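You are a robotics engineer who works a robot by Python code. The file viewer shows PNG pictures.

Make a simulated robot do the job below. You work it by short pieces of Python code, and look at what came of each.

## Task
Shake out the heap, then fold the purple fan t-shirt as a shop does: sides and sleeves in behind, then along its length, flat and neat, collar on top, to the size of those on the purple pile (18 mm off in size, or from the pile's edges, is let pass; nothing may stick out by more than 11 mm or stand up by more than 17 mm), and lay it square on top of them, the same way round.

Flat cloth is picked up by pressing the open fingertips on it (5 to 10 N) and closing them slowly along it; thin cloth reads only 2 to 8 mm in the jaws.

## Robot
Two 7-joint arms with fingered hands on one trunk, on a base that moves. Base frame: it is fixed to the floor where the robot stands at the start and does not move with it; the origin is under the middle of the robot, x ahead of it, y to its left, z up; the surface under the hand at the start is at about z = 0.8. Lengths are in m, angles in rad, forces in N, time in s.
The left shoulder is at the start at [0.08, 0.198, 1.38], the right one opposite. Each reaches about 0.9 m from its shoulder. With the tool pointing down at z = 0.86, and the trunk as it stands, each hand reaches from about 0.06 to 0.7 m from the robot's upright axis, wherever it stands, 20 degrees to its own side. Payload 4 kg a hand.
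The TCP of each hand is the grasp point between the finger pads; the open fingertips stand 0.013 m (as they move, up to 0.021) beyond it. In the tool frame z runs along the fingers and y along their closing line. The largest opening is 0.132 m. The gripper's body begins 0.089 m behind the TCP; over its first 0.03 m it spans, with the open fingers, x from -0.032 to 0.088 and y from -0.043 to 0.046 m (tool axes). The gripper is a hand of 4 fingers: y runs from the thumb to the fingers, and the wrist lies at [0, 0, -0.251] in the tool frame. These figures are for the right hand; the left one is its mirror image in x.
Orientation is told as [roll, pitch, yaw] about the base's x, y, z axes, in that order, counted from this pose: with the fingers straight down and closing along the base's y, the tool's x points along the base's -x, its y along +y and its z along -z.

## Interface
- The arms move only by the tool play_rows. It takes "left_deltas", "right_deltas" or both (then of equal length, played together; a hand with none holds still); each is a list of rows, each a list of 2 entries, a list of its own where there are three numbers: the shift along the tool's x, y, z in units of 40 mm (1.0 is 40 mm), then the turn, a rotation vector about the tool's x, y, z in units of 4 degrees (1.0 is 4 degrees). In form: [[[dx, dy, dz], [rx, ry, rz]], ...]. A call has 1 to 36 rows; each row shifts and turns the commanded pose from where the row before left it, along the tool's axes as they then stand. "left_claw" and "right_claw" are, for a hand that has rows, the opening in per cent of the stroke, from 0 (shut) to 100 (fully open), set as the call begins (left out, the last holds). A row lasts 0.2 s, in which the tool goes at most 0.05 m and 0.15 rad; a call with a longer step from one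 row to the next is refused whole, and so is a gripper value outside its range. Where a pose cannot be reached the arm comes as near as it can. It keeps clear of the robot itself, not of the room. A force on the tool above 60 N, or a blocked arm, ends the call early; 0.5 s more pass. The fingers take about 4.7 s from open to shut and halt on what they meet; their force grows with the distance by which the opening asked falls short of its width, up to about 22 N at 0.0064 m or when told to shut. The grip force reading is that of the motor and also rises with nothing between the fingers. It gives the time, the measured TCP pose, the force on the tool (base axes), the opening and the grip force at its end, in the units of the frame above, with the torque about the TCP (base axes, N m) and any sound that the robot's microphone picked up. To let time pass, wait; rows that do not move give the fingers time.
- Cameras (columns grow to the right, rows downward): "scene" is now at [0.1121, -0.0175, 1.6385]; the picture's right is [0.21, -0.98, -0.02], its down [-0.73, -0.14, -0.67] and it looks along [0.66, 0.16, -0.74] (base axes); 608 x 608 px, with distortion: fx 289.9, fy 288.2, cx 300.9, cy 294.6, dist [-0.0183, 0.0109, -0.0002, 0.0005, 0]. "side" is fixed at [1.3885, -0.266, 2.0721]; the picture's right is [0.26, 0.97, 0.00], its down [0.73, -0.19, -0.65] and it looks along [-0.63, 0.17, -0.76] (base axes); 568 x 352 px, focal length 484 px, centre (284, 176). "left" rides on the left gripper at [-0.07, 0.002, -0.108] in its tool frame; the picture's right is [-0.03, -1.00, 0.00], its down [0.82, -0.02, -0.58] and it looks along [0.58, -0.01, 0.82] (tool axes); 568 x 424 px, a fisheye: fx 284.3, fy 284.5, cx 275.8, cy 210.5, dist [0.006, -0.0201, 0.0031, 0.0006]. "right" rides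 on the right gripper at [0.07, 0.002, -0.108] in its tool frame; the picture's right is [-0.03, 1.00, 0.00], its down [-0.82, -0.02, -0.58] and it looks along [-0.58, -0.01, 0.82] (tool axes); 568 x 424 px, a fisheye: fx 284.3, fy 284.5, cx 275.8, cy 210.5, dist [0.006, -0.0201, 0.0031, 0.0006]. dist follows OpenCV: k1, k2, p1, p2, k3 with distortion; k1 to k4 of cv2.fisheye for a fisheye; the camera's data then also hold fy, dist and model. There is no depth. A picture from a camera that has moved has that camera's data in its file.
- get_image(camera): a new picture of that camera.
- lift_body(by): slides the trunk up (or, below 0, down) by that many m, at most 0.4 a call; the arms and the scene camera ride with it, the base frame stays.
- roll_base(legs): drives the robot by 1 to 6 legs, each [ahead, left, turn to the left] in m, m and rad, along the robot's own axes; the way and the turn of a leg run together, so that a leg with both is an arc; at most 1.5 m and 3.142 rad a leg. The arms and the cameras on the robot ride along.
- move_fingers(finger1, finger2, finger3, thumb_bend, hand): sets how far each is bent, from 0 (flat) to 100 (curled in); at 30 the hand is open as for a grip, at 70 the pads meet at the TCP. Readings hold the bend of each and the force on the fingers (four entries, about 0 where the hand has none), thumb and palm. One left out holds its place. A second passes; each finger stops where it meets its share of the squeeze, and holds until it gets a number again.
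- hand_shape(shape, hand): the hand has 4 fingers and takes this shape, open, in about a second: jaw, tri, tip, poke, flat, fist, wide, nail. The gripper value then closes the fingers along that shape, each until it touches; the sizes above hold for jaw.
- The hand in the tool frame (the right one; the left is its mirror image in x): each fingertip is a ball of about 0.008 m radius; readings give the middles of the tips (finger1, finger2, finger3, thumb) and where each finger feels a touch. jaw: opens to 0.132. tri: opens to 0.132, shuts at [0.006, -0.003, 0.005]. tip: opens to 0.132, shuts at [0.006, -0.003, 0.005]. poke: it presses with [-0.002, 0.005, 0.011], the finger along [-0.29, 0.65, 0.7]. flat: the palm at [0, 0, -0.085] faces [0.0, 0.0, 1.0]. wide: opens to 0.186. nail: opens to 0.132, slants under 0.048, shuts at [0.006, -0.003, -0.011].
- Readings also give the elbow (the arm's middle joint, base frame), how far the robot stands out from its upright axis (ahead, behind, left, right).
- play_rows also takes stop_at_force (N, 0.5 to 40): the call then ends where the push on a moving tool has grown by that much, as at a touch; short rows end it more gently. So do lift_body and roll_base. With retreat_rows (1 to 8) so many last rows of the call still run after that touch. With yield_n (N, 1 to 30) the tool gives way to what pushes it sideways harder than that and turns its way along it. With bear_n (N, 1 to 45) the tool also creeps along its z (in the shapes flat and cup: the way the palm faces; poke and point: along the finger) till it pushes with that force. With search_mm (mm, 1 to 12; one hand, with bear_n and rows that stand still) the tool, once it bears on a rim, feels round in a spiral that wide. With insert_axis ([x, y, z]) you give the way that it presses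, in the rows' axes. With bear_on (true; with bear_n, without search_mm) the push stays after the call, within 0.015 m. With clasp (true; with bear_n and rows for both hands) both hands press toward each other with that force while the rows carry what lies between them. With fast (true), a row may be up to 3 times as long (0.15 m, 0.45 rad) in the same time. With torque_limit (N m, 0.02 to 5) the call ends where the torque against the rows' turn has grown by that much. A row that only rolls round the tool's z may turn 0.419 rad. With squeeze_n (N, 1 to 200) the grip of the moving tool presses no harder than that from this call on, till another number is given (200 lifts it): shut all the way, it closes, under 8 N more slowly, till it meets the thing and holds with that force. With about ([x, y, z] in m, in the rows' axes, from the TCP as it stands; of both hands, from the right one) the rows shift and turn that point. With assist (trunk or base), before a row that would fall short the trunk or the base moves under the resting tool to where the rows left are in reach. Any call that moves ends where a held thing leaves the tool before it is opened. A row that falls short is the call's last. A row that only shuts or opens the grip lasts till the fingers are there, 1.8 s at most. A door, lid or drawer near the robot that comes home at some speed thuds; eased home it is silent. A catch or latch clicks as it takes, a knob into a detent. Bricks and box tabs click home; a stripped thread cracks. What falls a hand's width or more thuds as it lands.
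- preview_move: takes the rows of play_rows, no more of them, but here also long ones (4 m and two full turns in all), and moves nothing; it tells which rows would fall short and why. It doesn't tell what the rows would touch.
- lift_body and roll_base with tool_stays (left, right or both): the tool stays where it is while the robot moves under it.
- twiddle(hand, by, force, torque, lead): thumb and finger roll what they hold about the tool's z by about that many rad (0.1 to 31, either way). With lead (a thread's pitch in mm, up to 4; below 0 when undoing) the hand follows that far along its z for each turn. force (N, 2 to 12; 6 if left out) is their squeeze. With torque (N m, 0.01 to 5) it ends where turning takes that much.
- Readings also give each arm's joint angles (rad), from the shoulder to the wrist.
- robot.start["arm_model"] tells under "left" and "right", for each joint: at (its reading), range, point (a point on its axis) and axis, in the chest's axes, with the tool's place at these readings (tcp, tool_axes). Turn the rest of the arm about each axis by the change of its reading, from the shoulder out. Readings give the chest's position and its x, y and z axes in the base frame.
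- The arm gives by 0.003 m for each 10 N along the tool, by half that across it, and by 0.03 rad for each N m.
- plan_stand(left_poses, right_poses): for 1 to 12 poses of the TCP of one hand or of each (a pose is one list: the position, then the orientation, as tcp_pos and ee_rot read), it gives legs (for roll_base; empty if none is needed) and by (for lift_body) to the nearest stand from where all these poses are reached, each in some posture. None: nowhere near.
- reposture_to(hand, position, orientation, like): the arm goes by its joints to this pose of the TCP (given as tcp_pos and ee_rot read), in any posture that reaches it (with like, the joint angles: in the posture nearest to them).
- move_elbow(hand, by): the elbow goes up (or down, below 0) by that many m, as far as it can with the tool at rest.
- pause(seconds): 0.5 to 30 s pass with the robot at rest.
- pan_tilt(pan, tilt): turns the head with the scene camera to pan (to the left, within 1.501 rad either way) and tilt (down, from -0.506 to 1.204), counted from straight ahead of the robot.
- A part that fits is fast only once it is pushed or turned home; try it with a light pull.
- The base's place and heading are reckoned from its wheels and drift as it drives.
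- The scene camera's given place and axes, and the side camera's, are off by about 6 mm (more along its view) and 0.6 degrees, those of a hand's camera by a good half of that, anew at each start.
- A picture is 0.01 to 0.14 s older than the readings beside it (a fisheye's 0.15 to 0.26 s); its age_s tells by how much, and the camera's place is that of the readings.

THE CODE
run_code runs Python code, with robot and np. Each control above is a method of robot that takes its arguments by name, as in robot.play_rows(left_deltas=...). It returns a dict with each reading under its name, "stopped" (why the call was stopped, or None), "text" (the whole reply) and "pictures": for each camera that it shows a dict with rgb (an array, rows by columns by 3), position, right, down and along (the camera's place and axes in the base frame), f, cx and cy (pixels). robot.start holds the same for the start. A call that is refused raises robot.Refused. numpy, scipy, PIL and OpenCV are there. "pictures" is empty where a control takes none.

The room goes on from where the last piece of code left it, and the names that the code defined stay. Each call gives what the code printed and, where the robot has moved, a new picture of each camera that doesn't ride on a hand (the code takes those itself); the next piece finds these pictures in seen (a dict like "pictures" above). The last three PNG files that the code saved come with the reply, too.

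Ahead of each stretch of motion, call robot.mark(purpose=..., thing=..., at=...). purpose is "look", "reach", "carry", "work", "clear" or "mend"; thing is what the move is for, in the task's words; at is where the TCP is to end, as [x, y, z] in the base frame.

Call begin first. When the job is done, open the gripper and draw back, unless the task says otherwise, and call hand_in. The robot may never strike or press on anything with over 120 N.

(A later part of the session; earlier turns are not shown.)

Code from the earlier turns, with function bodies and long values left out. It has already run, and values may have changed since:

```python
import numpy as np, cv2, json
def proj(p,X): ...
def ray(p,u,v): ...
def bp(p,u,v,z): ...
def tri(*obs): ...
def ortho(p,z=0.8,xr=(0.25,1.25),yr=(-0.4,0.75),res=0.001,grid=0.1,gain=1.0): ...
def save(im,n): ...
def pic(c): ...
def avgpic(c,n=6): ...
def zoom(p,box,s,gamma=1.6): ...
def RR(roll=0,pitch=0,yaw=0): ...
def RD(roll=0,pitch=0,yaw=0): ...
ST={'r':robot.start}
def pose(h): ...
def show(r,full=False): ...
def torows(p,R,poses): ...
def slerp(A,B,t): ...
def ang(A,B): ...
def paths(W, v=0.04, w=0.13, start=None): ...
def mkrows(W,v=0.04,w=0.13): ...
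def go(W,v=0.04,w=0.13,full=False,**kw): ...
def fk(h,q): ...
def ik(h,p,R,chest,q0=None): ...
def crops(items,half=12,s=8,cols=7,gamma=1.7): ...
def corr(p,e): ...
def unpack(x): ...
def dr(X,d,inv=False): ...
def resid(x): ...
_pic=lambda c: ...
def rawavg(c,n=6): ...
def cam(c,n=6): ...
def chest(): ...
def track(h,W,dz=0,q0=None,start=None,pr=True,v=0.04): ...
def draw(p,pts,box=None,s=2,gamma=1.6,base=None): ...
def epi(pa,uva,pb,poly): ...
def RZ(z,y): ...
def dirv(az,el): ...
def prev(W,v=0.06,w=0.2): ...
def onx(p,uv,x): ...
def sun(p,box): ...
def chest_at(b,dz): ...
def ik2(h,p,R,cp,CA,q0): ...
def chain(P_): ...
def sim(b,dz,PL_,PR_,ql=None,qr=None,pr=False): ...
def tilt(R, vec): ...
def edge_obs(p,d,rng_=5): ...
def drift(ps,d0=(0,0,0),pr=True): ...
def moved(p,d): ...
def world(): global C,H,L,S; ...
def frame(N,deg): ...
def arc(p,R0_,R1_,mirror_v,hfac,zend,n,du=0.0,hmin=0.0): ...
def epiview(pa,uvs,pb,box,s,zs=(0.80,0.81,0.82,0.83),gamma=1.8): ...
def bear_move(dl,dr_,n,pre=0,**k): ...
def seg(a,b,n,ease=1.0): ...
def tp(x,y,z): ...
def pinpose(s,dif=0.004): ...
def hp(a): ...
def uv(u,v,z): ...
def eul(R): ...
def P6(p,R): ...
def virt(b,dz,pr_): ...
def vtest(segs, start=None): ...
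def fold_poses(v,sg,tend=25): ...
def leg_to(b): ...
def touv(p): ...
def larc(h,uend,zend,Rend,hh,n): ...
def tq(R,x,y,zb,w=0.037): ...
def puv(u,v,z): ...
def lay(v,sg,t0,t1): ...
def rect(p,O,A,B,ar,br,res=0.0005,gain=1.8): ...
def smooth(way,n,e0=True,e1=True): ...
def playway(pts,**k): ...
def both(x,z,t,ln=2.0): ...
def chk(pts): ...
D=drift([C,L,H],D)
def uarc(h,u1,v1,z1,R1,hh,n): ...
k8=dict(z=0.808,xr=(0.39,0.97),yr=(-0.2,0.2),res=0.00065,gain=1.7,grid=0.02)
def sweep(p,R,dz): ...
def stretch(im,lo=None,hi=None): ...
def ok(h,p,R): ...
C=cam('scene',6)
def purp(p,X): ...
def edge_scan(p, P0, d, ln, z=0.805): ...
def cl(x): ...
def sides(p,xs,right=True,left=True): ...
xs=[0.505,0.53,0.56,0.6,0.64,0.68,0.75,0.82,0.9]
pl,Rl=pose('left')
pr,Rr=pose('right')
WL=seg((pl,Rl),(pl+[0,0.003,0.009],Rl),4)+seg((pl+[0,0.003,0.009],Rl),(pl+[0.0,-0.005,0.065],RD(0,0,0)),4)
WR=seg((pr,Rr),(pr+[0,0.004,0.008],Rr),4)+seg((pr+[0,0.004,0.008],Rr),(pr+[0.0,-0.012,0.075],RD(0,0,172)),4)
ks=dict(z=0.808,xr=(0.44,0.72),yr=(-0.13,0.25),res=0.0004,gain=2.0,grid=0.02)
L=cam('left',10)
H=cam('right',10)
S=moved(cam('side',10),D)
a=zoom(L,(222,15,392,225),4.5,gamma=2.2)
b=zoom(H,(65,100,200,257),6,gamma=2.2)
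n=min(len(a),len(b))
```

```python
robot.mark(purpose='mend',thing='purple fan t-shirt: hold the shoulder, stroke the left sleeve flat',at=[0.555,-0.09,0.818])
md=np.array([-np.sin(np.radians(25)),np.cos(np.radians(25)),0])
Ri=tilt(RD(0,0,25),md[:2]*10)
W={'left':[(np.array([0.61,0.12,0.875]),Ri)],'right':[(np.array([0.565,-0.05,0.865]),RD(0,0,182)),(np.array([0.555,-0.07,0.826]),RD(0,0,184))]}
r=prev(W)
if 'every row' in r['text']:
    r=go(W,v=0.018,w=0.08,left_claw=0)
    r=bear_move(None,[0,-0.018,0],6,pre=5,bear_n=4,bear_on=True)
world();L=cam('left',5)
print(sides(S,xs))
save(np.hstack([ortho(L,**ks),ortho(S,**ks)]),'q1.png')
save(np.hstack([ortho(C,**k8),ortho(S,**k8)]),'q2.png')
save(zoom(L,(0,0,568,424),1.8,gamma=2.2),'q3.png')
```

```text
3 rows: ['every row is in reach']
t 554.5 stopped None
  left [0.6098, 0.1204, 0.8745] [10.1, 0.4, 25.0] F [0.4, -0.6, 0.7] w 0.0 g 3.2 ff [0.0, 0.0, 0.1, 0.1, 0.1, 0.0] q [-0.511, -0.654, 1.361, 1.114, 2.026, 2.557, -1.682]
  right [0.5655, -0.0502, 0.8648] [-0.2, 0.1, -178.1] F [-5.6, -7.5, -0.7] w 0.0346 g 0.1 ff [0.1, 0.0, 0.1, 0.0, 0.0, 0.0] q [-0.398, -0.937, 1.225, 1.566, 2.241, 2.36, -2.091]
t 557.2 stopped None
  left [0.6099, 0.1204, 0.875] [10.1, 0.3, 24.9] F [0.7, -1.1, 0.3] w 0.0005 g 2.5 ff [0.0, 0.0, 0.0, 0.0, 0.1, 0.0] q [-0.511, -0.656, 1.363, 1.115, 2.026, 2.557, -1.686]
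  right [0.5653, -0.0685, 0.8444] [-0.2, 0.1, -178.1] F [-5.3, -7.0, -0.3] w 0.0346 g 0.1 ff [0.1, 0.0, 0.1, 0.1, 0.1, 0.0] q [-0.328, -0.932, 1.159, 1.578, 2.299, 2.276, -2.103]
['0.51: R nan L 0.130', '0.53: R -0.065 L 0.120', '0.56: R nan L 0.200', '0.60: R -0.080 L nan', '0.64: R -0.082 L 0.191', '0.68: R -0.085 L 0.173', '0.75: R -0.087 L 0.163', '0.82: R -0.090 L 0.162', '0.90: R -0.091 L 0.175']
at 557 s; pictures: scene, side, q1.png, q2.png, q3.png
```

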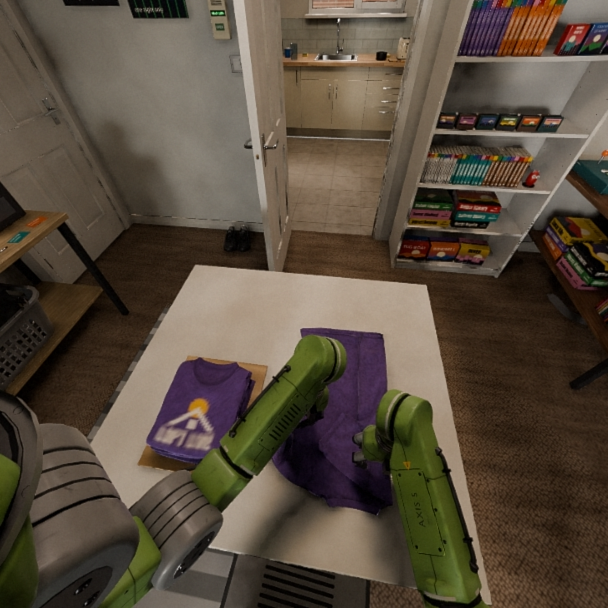

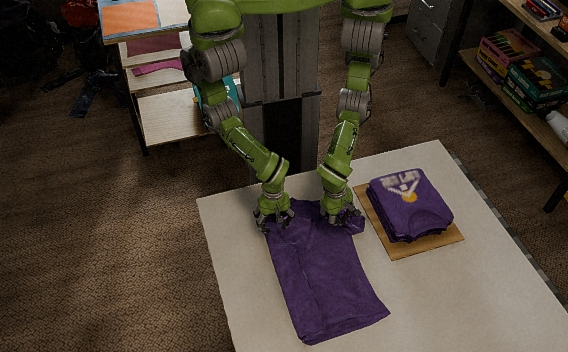

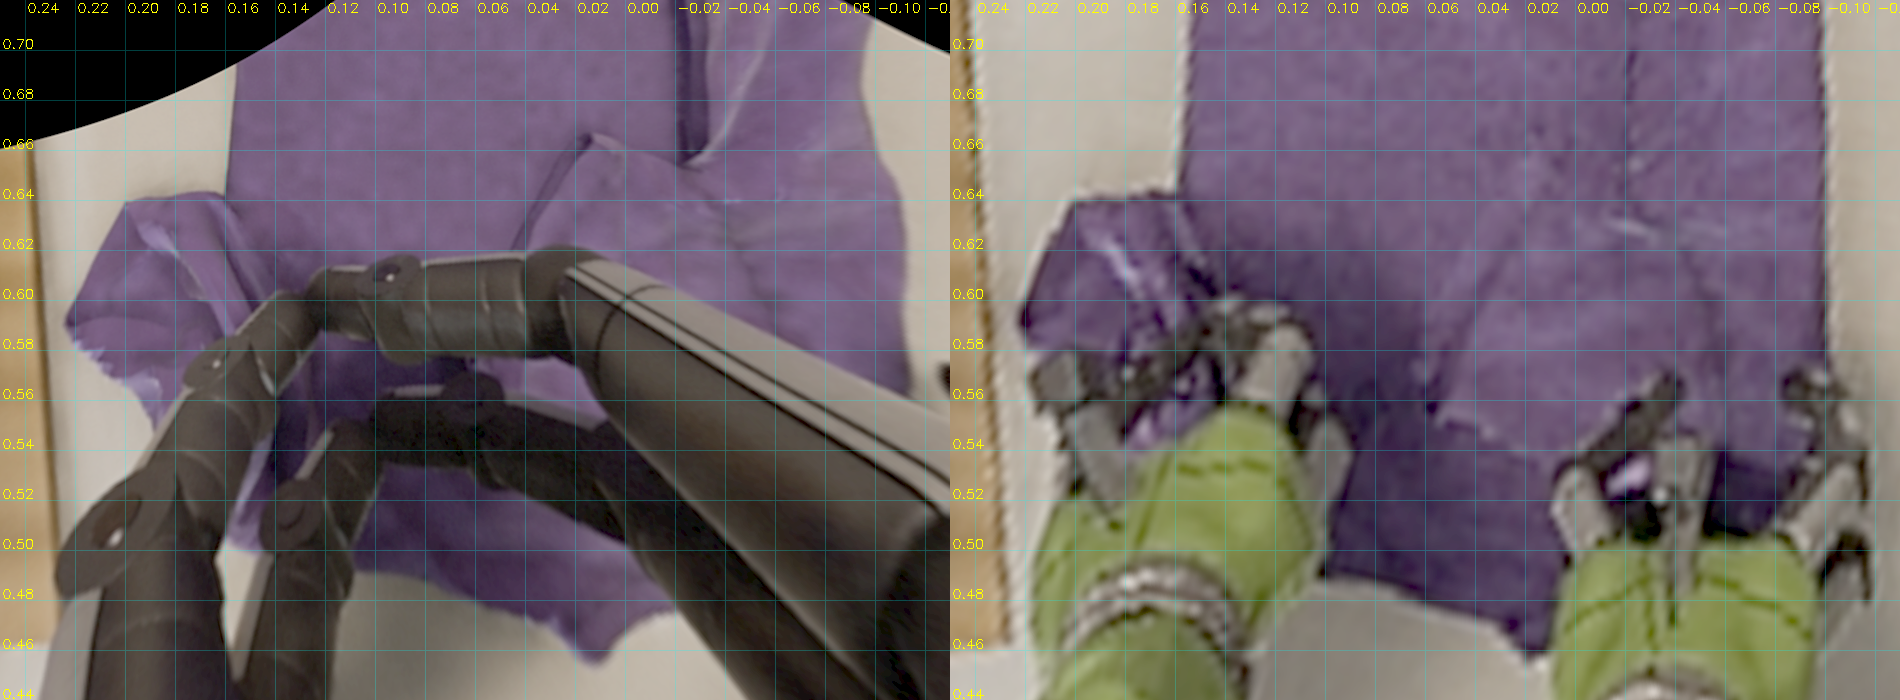

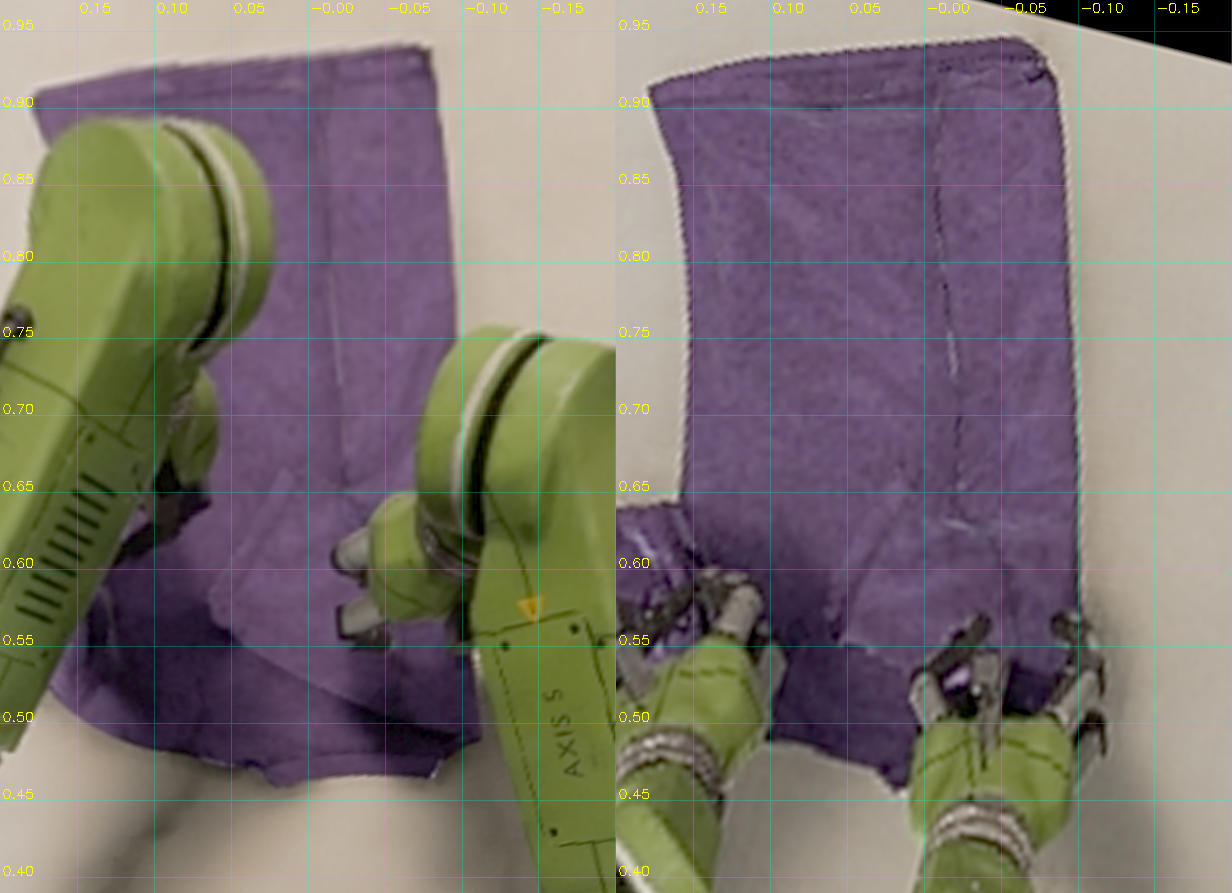

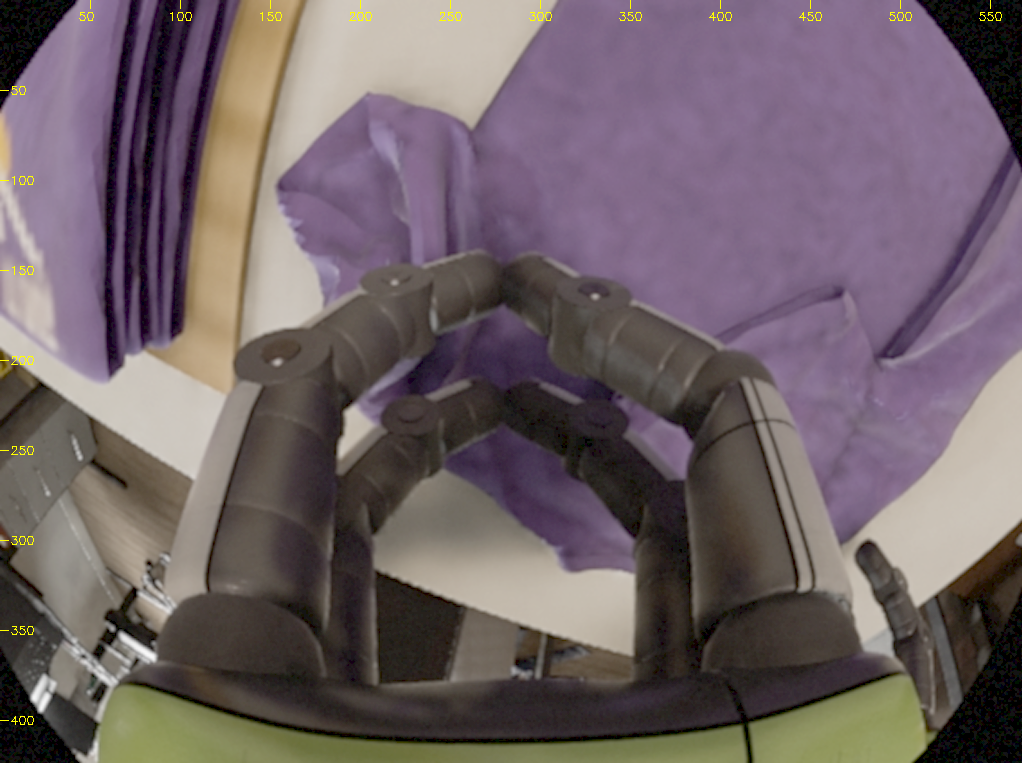

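```python
pr,Rr=pose('right')
r=go({'right':[(np.array([0.56,-0.069,0.8225]),Rr)]},v=0.008)
r=bear_move(None,[0,-0.018,0],6,pre=4,bear_n=4,bear_on=True)
world();L=cam('left',5)
print(sides(S,xs))
save(np.hstack([ortho(L,**ks),ortho(S,**ks)]),'q4.png')
save(np.hstack([ortho(C,**k8),ortho(S,**k8)]),'q5.png')
```

```text
t 558.3 stopped None
  left [0.61, 0.1204, 0.8751] [10.1, 0.3, 24.9] F [-0.1, -0.3, 0.1] w 0.0 g 3.3 ff [0.0, 0.0, 0.1, 0.0, 0.0, 0.1] q [-0.511, -0.66, 1.375, 1.112, 2.019, 2.566, -1.693]
  right [0.5602, -0.0691, 0.8223] [-0.2, 0.1, -178.1] F [-6.3, -7.7, -1.1] w 0.0346 g 0.1 ff [0.0, 0.1, 0.0, 0.0, 0.0, 0.0] q [-0.332, -0.911, 1.084, 1.59, 2.342, 2.206, -2.056]
t 560.9 stopped None
  left [0.6098, 0.1204, 0.8751] [10.0, 0.3, 24.9] F [-0.5, 0.6, 0.3] w 0.0 g 2.5 ff [0.0, 0.1, 0.0, 0.0, 0.0, 0.0] q [-0.511, -0.66, 1.375, 1.11, 2.018, 2.567, -1.693]
  right [0.5598, -0.0873, 0.8184] [-0.2, 0.1, -178.1] F [-5.4, -6.1, 4.1] w 0.0364 g 0.2 ff [0.1, 0.0, 0.0, 0.1, 0.0, 0.0] q [-0.257, -0.93, 1.079, 1.6, 2.358, 2.18, -2.114]
['0.51: R nan L 0.130', '0.53: R -0.085 L 0.120', '0.56: R -0.092 L nan', '0.60: R -0.098 L nan', '0.64: R -0.094 L 0.168', '0.68: R -0.091 L 0.164', '0.75: R -0.091 L 0.162', '0.82: R -0.092 L 0.163', '0.90: R -0.091 L 0.175']
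at 561 s; pictures: scene, side, q4.png, q5.png
```

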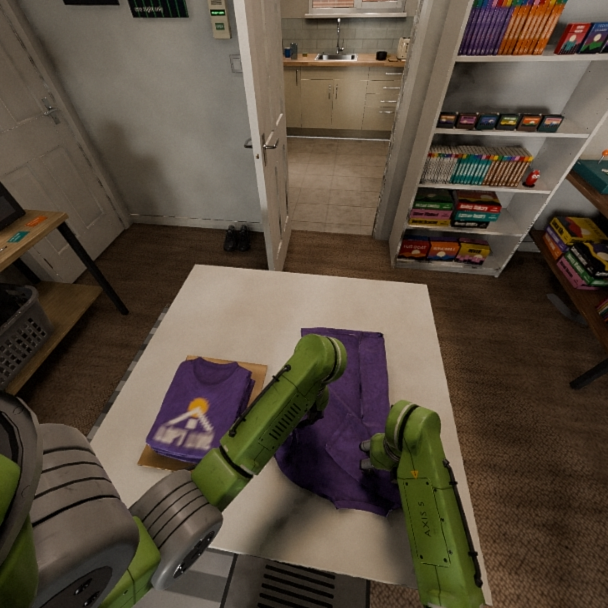

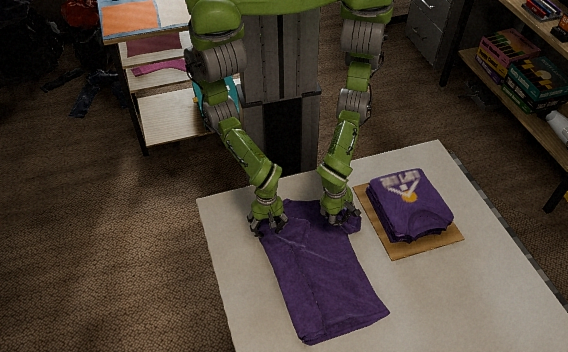

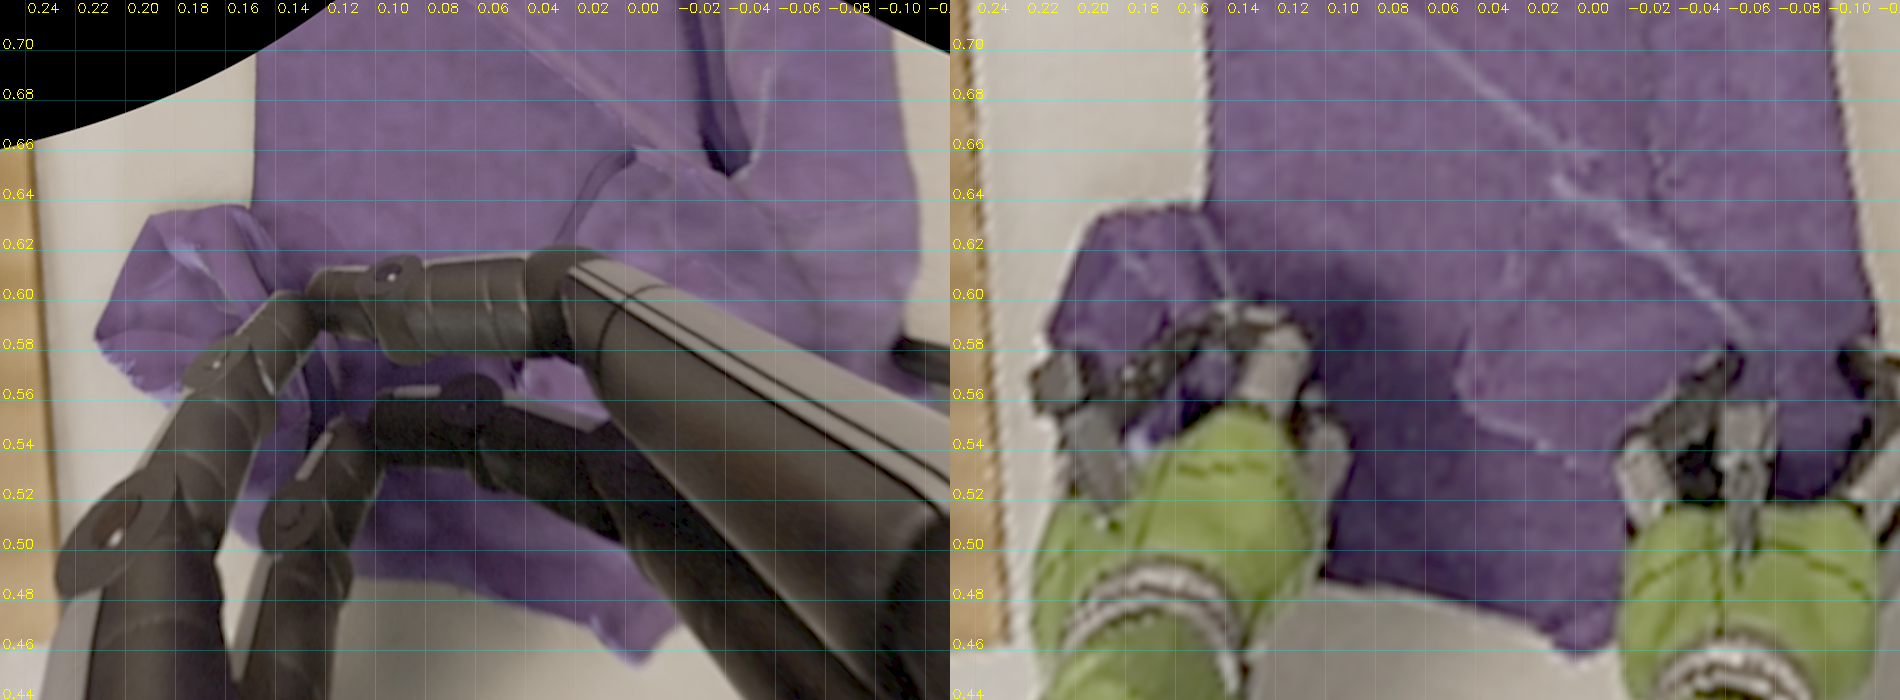

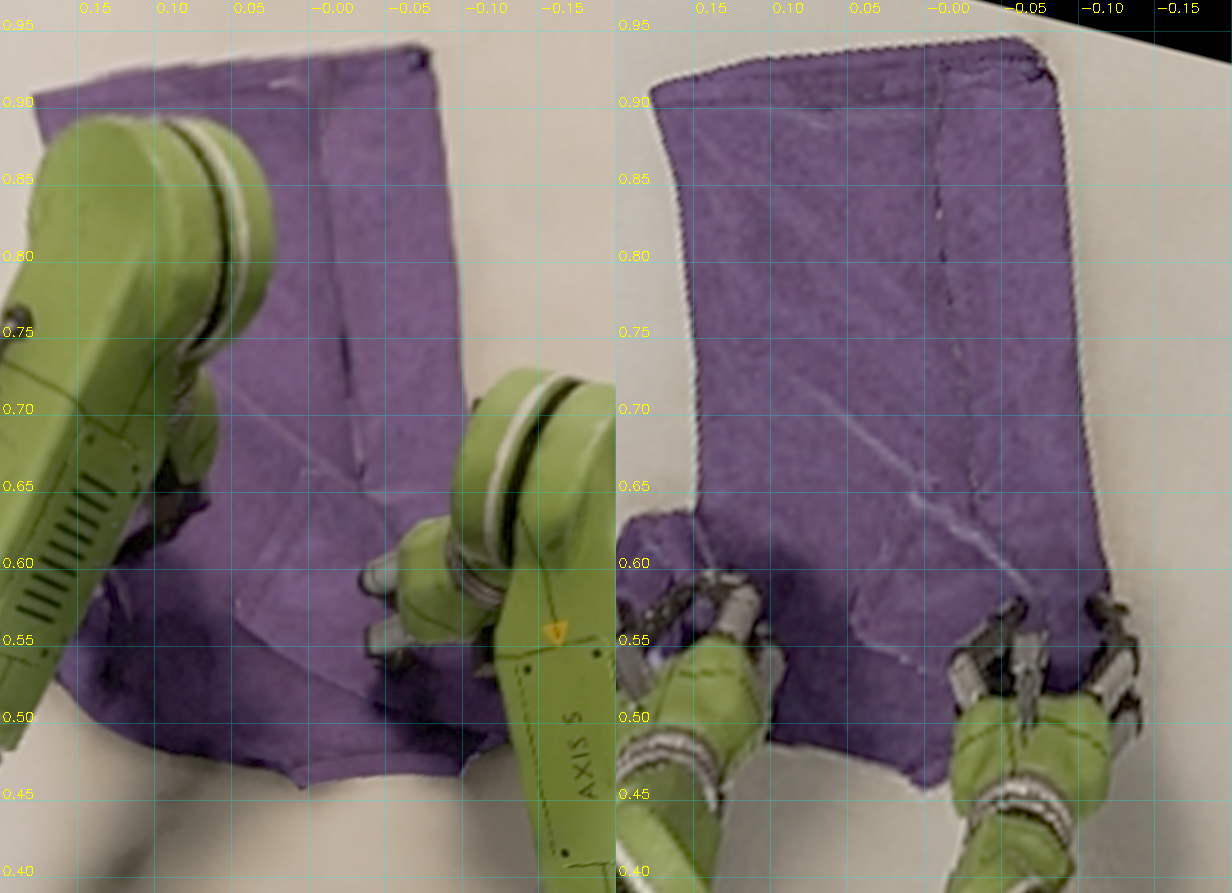

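```python
ft=np.array(ST['r']['left_fingertips'])
def lowpose(x,y,zb,R,ft): return (np.array([x,y,zb+0.008-min((R@ft.T)[2])]),R)
R14=tilt(RD(0,0,25),md[:2]*12);R18=tilt(RD(0,0,25),md[:2]*18)
pl,Rl=pose('left')
a=lowpose(0.611,0.103,0.8068,R14,ft);b=lowpose(0.563,0.207,0.8062,R18,ft);c=(b[0]+[0.004,-0.004,0.05],R14)
print(a[0],b[0],[(b[0]+b[1]@t).round(4) for t in ft])
WL=seg((pl,Rl),(a[0]+[0,0,0.008],a[1]),3)+[a]+seg(a,b,14)
rl=torows(pl,Rl,WL)
r=robot.preview_move(left_deltas=rl);print(r['text'][:300])
if 'every row' in r['text']:
    r=show(robot.play_rows(left_deltas=rl))
    L=cam('left',3);S=moved(cam('side',5),D)
    save(np.hstack([zoom(L,(100,20,460,340),3,gamma=2.3),zoom(S,(310,185,380,249),15,gamma=2.4)]),'r1.png')
```

```text
[0.611  0.103  0.8216] [0.563  0.207  0.8215] [array([0.5764, 0.2225, 0.8192]), array([0.5437, 0.2062, 0.8191]), array([0.5489, 0.1953, 0.8142]), array([0.5809, 0.2114, 0.8149])]
every row is in reach
left fingertips at the last pose, as now bent (base frame): [[0.575, 0.222, 0.818], [0.543, 0.206, 0.818], [0.548, 0.194, 0.814], [0.58, 0.21, 0.814]]
t 565.0 stopped None
  left [0.5619, 0.2066, 0.8218] [18.2, 0.0, 24.9] F [0.2, -2.0, 0.1] w 0.0 g 22.1 ff [0.0, 0.0, 0.0, 0.1, 0.0, 0.0] q [-0.408, -0.838, 1.265, 1.239, 2.012, 2.424, -1.702]
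  right [0.5598, -0.0873, 0.8179] [-0.2, 0.2, -178.1] F [-4.3, -6.8, 3.9] w 0.0256 g 0.3 ff [0.0, 0.0, 0.0, 0.0, 0.1, 0.1] q [-0.255, -0.929, 1.075, 1.6, 2.36, 2.178, -2.112]
at 565 s; pictures: scene, side
```

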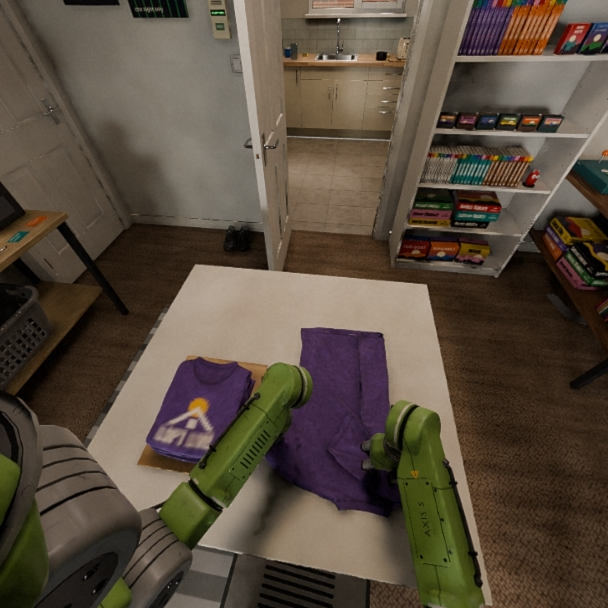

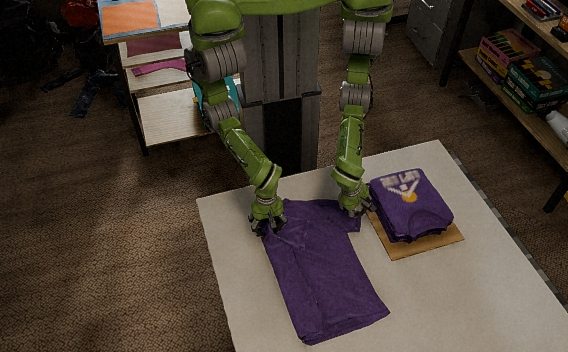

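View /workdir/runs/start0/r1.png

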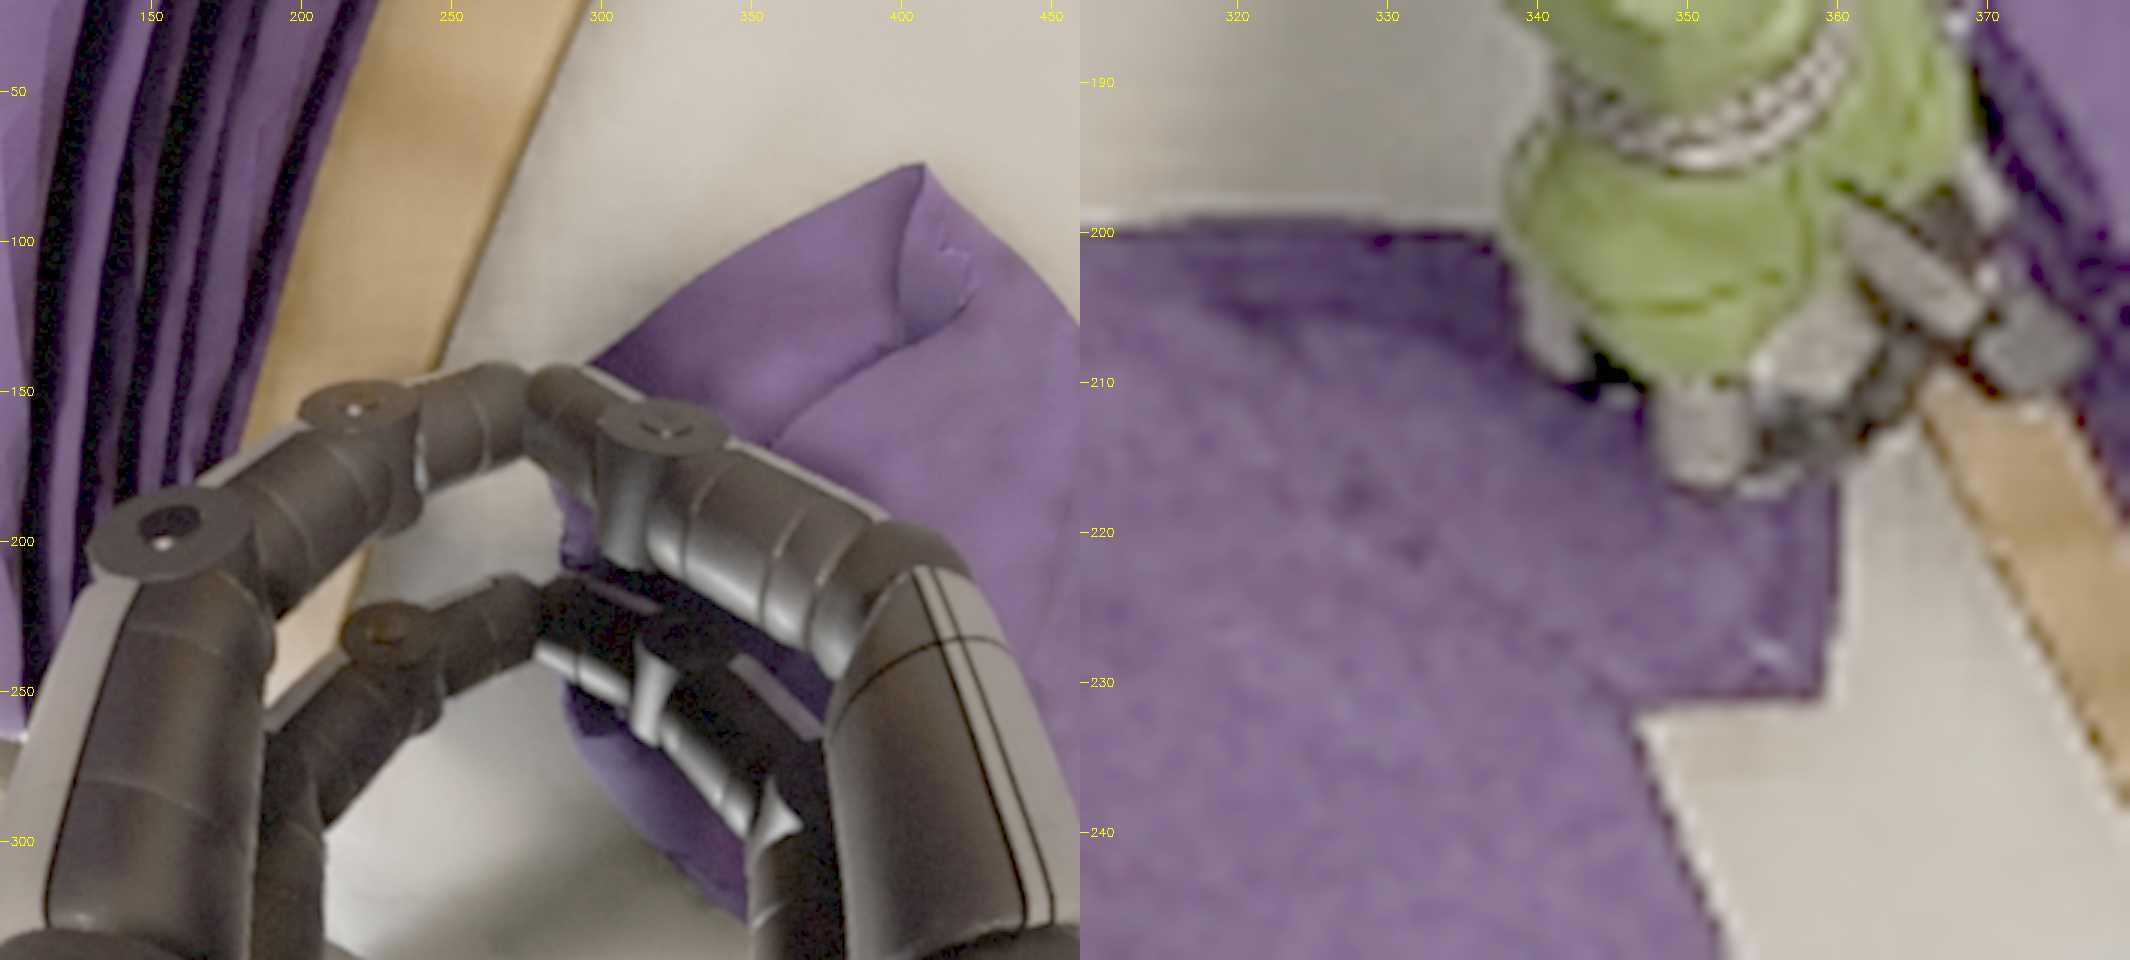

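```python
pl,Rl=pose('left');pr,Rr=pose('right')
b=(pl+[-0.017,0.009,0],Rl);c=(b[0]+[0.006,-0.008,0.03],R14);d=(np.array([0.56,0.185,0.885]),RD(0,0,5))
WL=seg((pl,Rl),b,3)+seg(b,c,2)+seg(c,d,3)
WR=[(pr,Rr)]*4+seg((pr,Rr),(pr+[0.0,0,0.04],Rr),4)
rl=torows(pl,Rl,WL);rr=torows(pr,Rr,WR)
r=show(robot.play_rows(left_deltas=rl[:5],right_deltas=rr[:5]))
pl,Rl=pose('left');pr,Rr=pose('right')
r=show(robot.play_rows(left_deltas=torows(pl,Rl,seg((pl,Rl),d,4)),right_deltas=torows(pr,Rr,seg((pr,Rr),(pr+[0.03,0.02,0.06],Rr),4)),left_claw=26))
world();L=cam('left',6)
save(np.hstack([ortho(L,**ks),ortho(H,**ks)]),'r2.png')
save(np.hstack([ortho(C,**k8),ortho(S,**k8)]),'r3.png')
save(zoom(L,(180,10,420,250),4,gamma=2.2),'r4.png')
```

```text
t 567.3 stopped None
  left [0.551, 0.2071, 0.8506] [12.1, -0.1, 24.9] F [0.3, -1.4, 0.3] w 0.0014 g 3.4 ff [0.0, 0.0, 0.1, 0.0, 0.0, 0.0] q [-0.354, -0.983, 1.309, 1.424, 2.079, 2.423, -1.744]
  right [0.56, -0.0873, 0.8272] [-0.2, 0.1, -178.1] F [-5.8, -7.6, -1.7] w 0.0358 g 0.1 ff [0.0, 0.0, 0.0, 0.1, 0.1, 0.0] q [-0.257, -0.942, 1.105, 1.607, 2.339, 2.213, -2.133]
t 568.6 stopped None
  left [0.5609, 0.1855, 0.8852] [-0.4, 0.0, 4.9] F [-0.9, -0.6, 0.3] w 0.0353 g 0.0 ff [0.0, 0.0, 0.0, 0.0, 0.0, 0.0] q [-0.258, -1.04, 1.295, 1.62, 2.276, 2.377, -2.115]
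  right [0.5903, -0.0669, 0.8867] [-0.2, 0.1, -178.1] F [-5.7, -7.0, -1.1] w 0.0358 g 0.1 ff [0.0, 0.1, 0.0, 0.0, 0.0, 0.1] q [-0.305, -0.916, 1.335, 1.489, 2.166, 2.463, -2.257]
at 569 s; pictures: scene, side, r2.png, r3.png, r4.png
```

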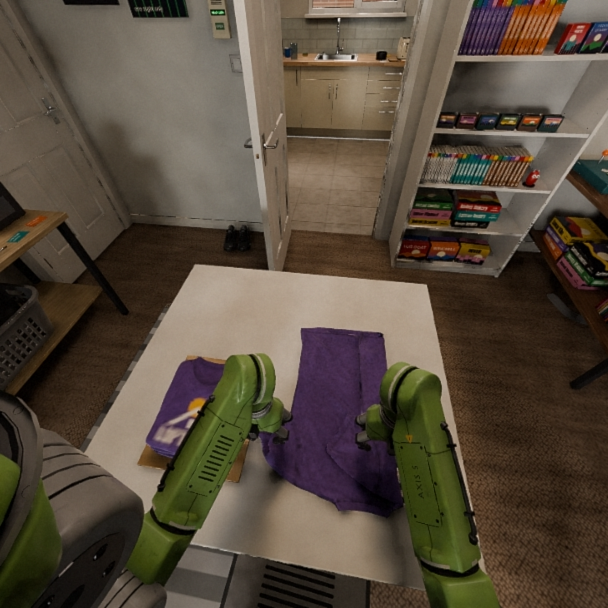

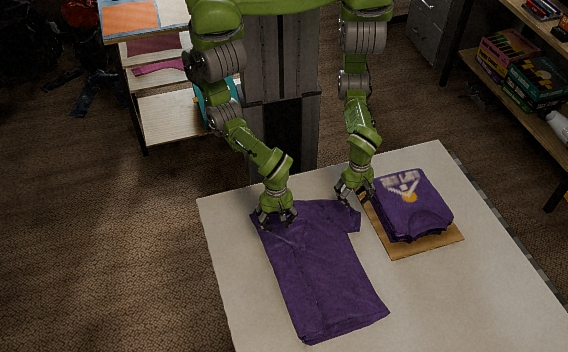

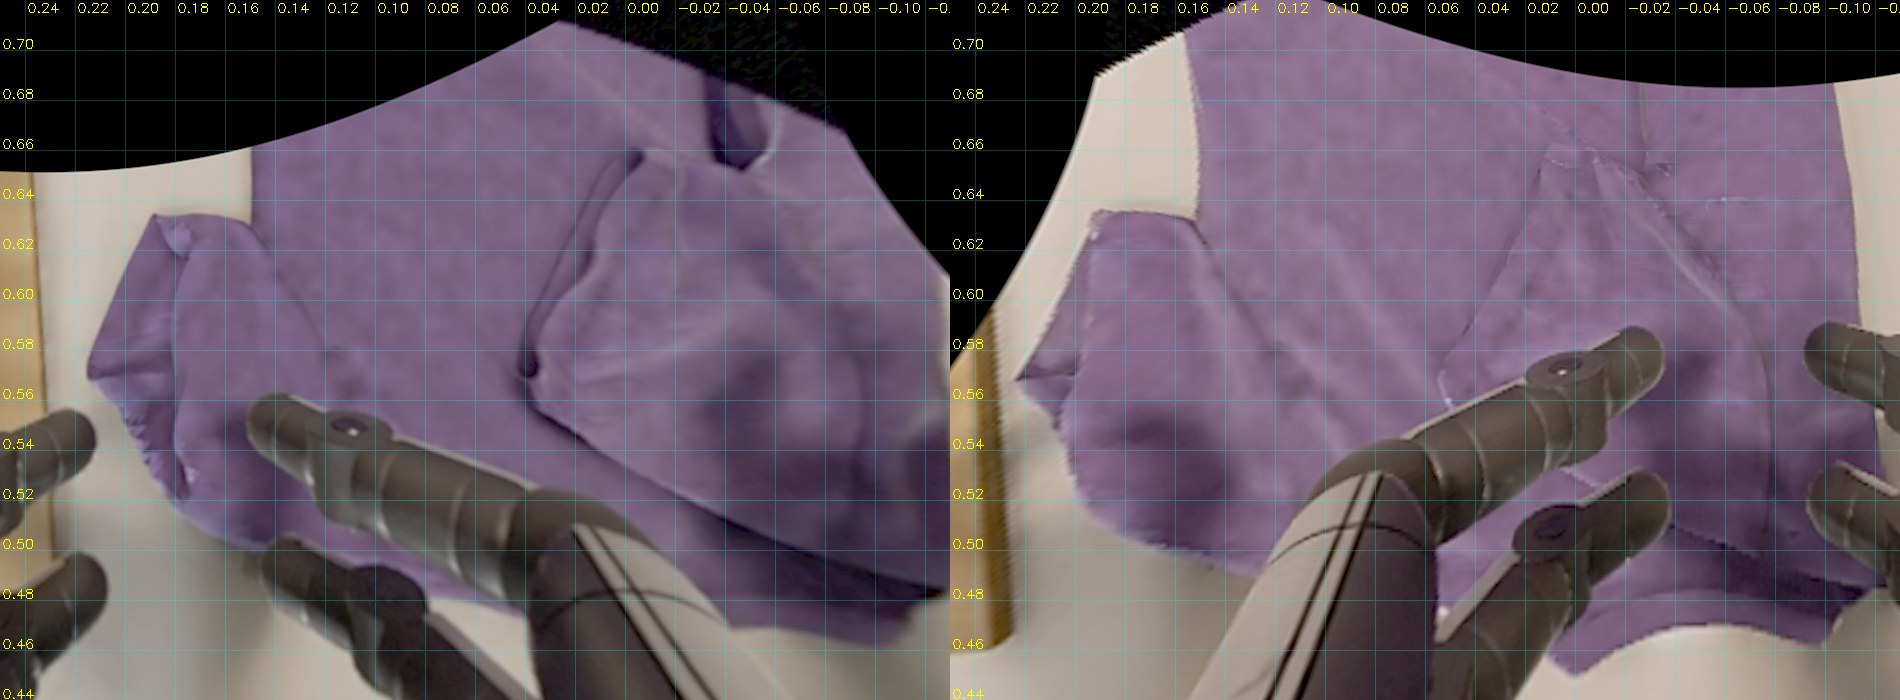

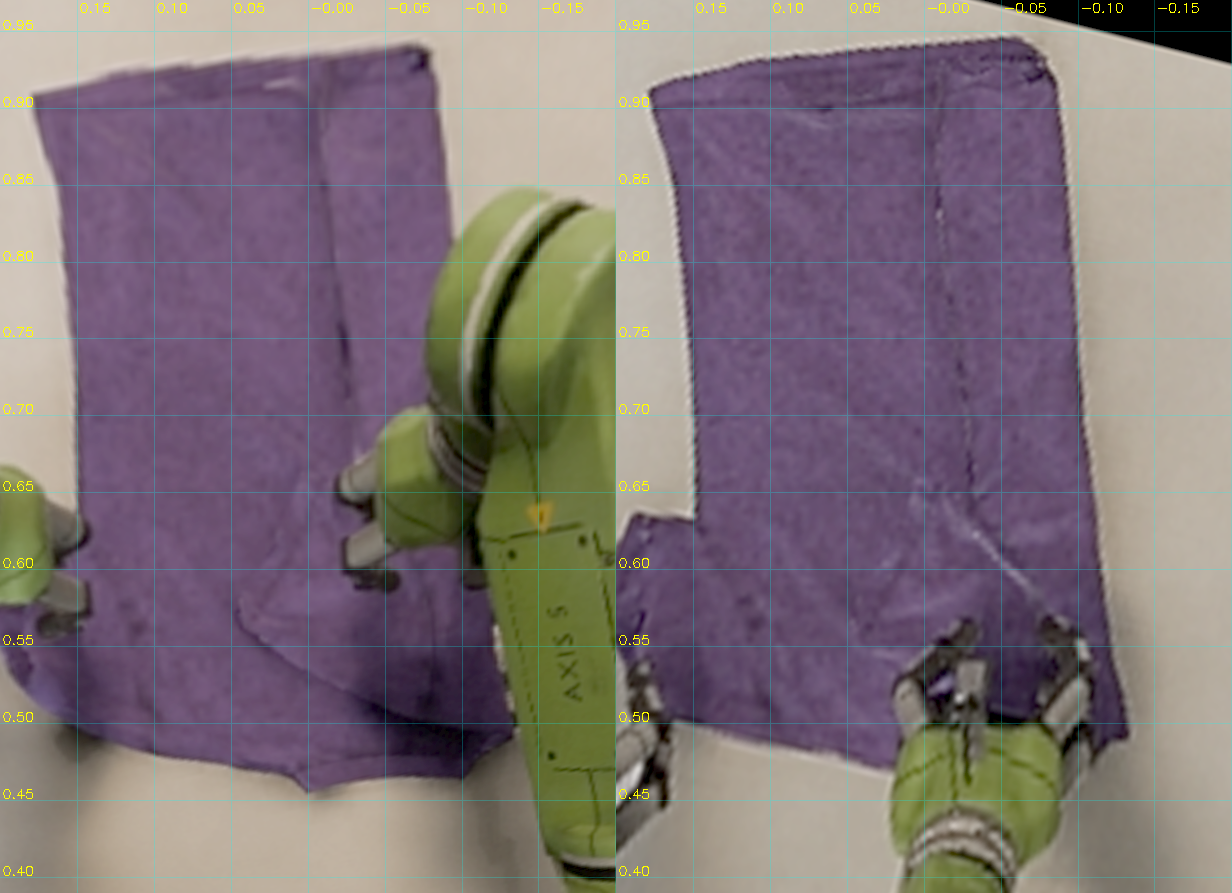

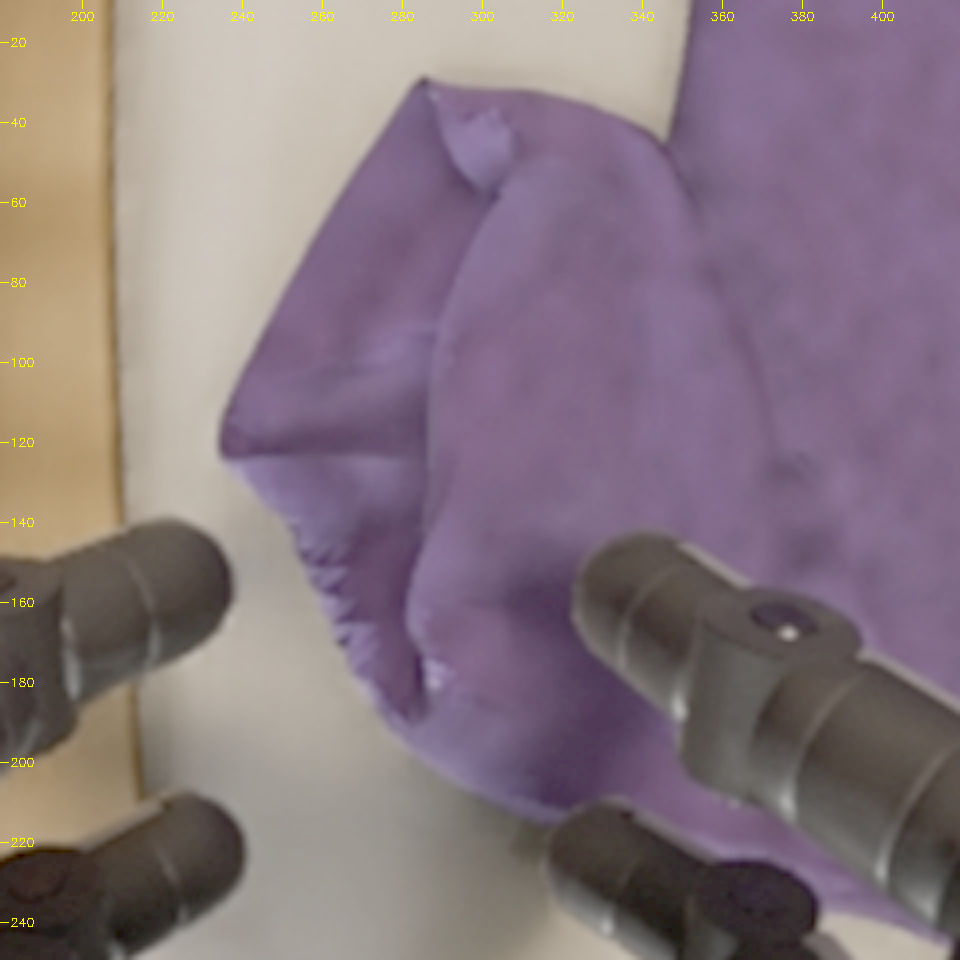

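```python
L=cam('left',10);H=cam('right',10);S=moved(cam('side',10),D);C=cam('scene',8)
a=zoom(L,(222,15,392,225),4.5,gamma=2.2);b=zoom(H,(25,100,160,257),6,gamma=2.2)
n=min(len(a),len(b));save(np.hstack([stretch(a[:n]),stretch(b[:n])]),'s1.png')
c=zoom(S,(325,190,375,240),18,gamma=2.4);d=zoom(C,(250,425,300,475),18,gamma=2.4)
save(np.hstack([c,d]),'s2.png')
```

```text
at 569 s; pictures: s1.png, s2.png
```

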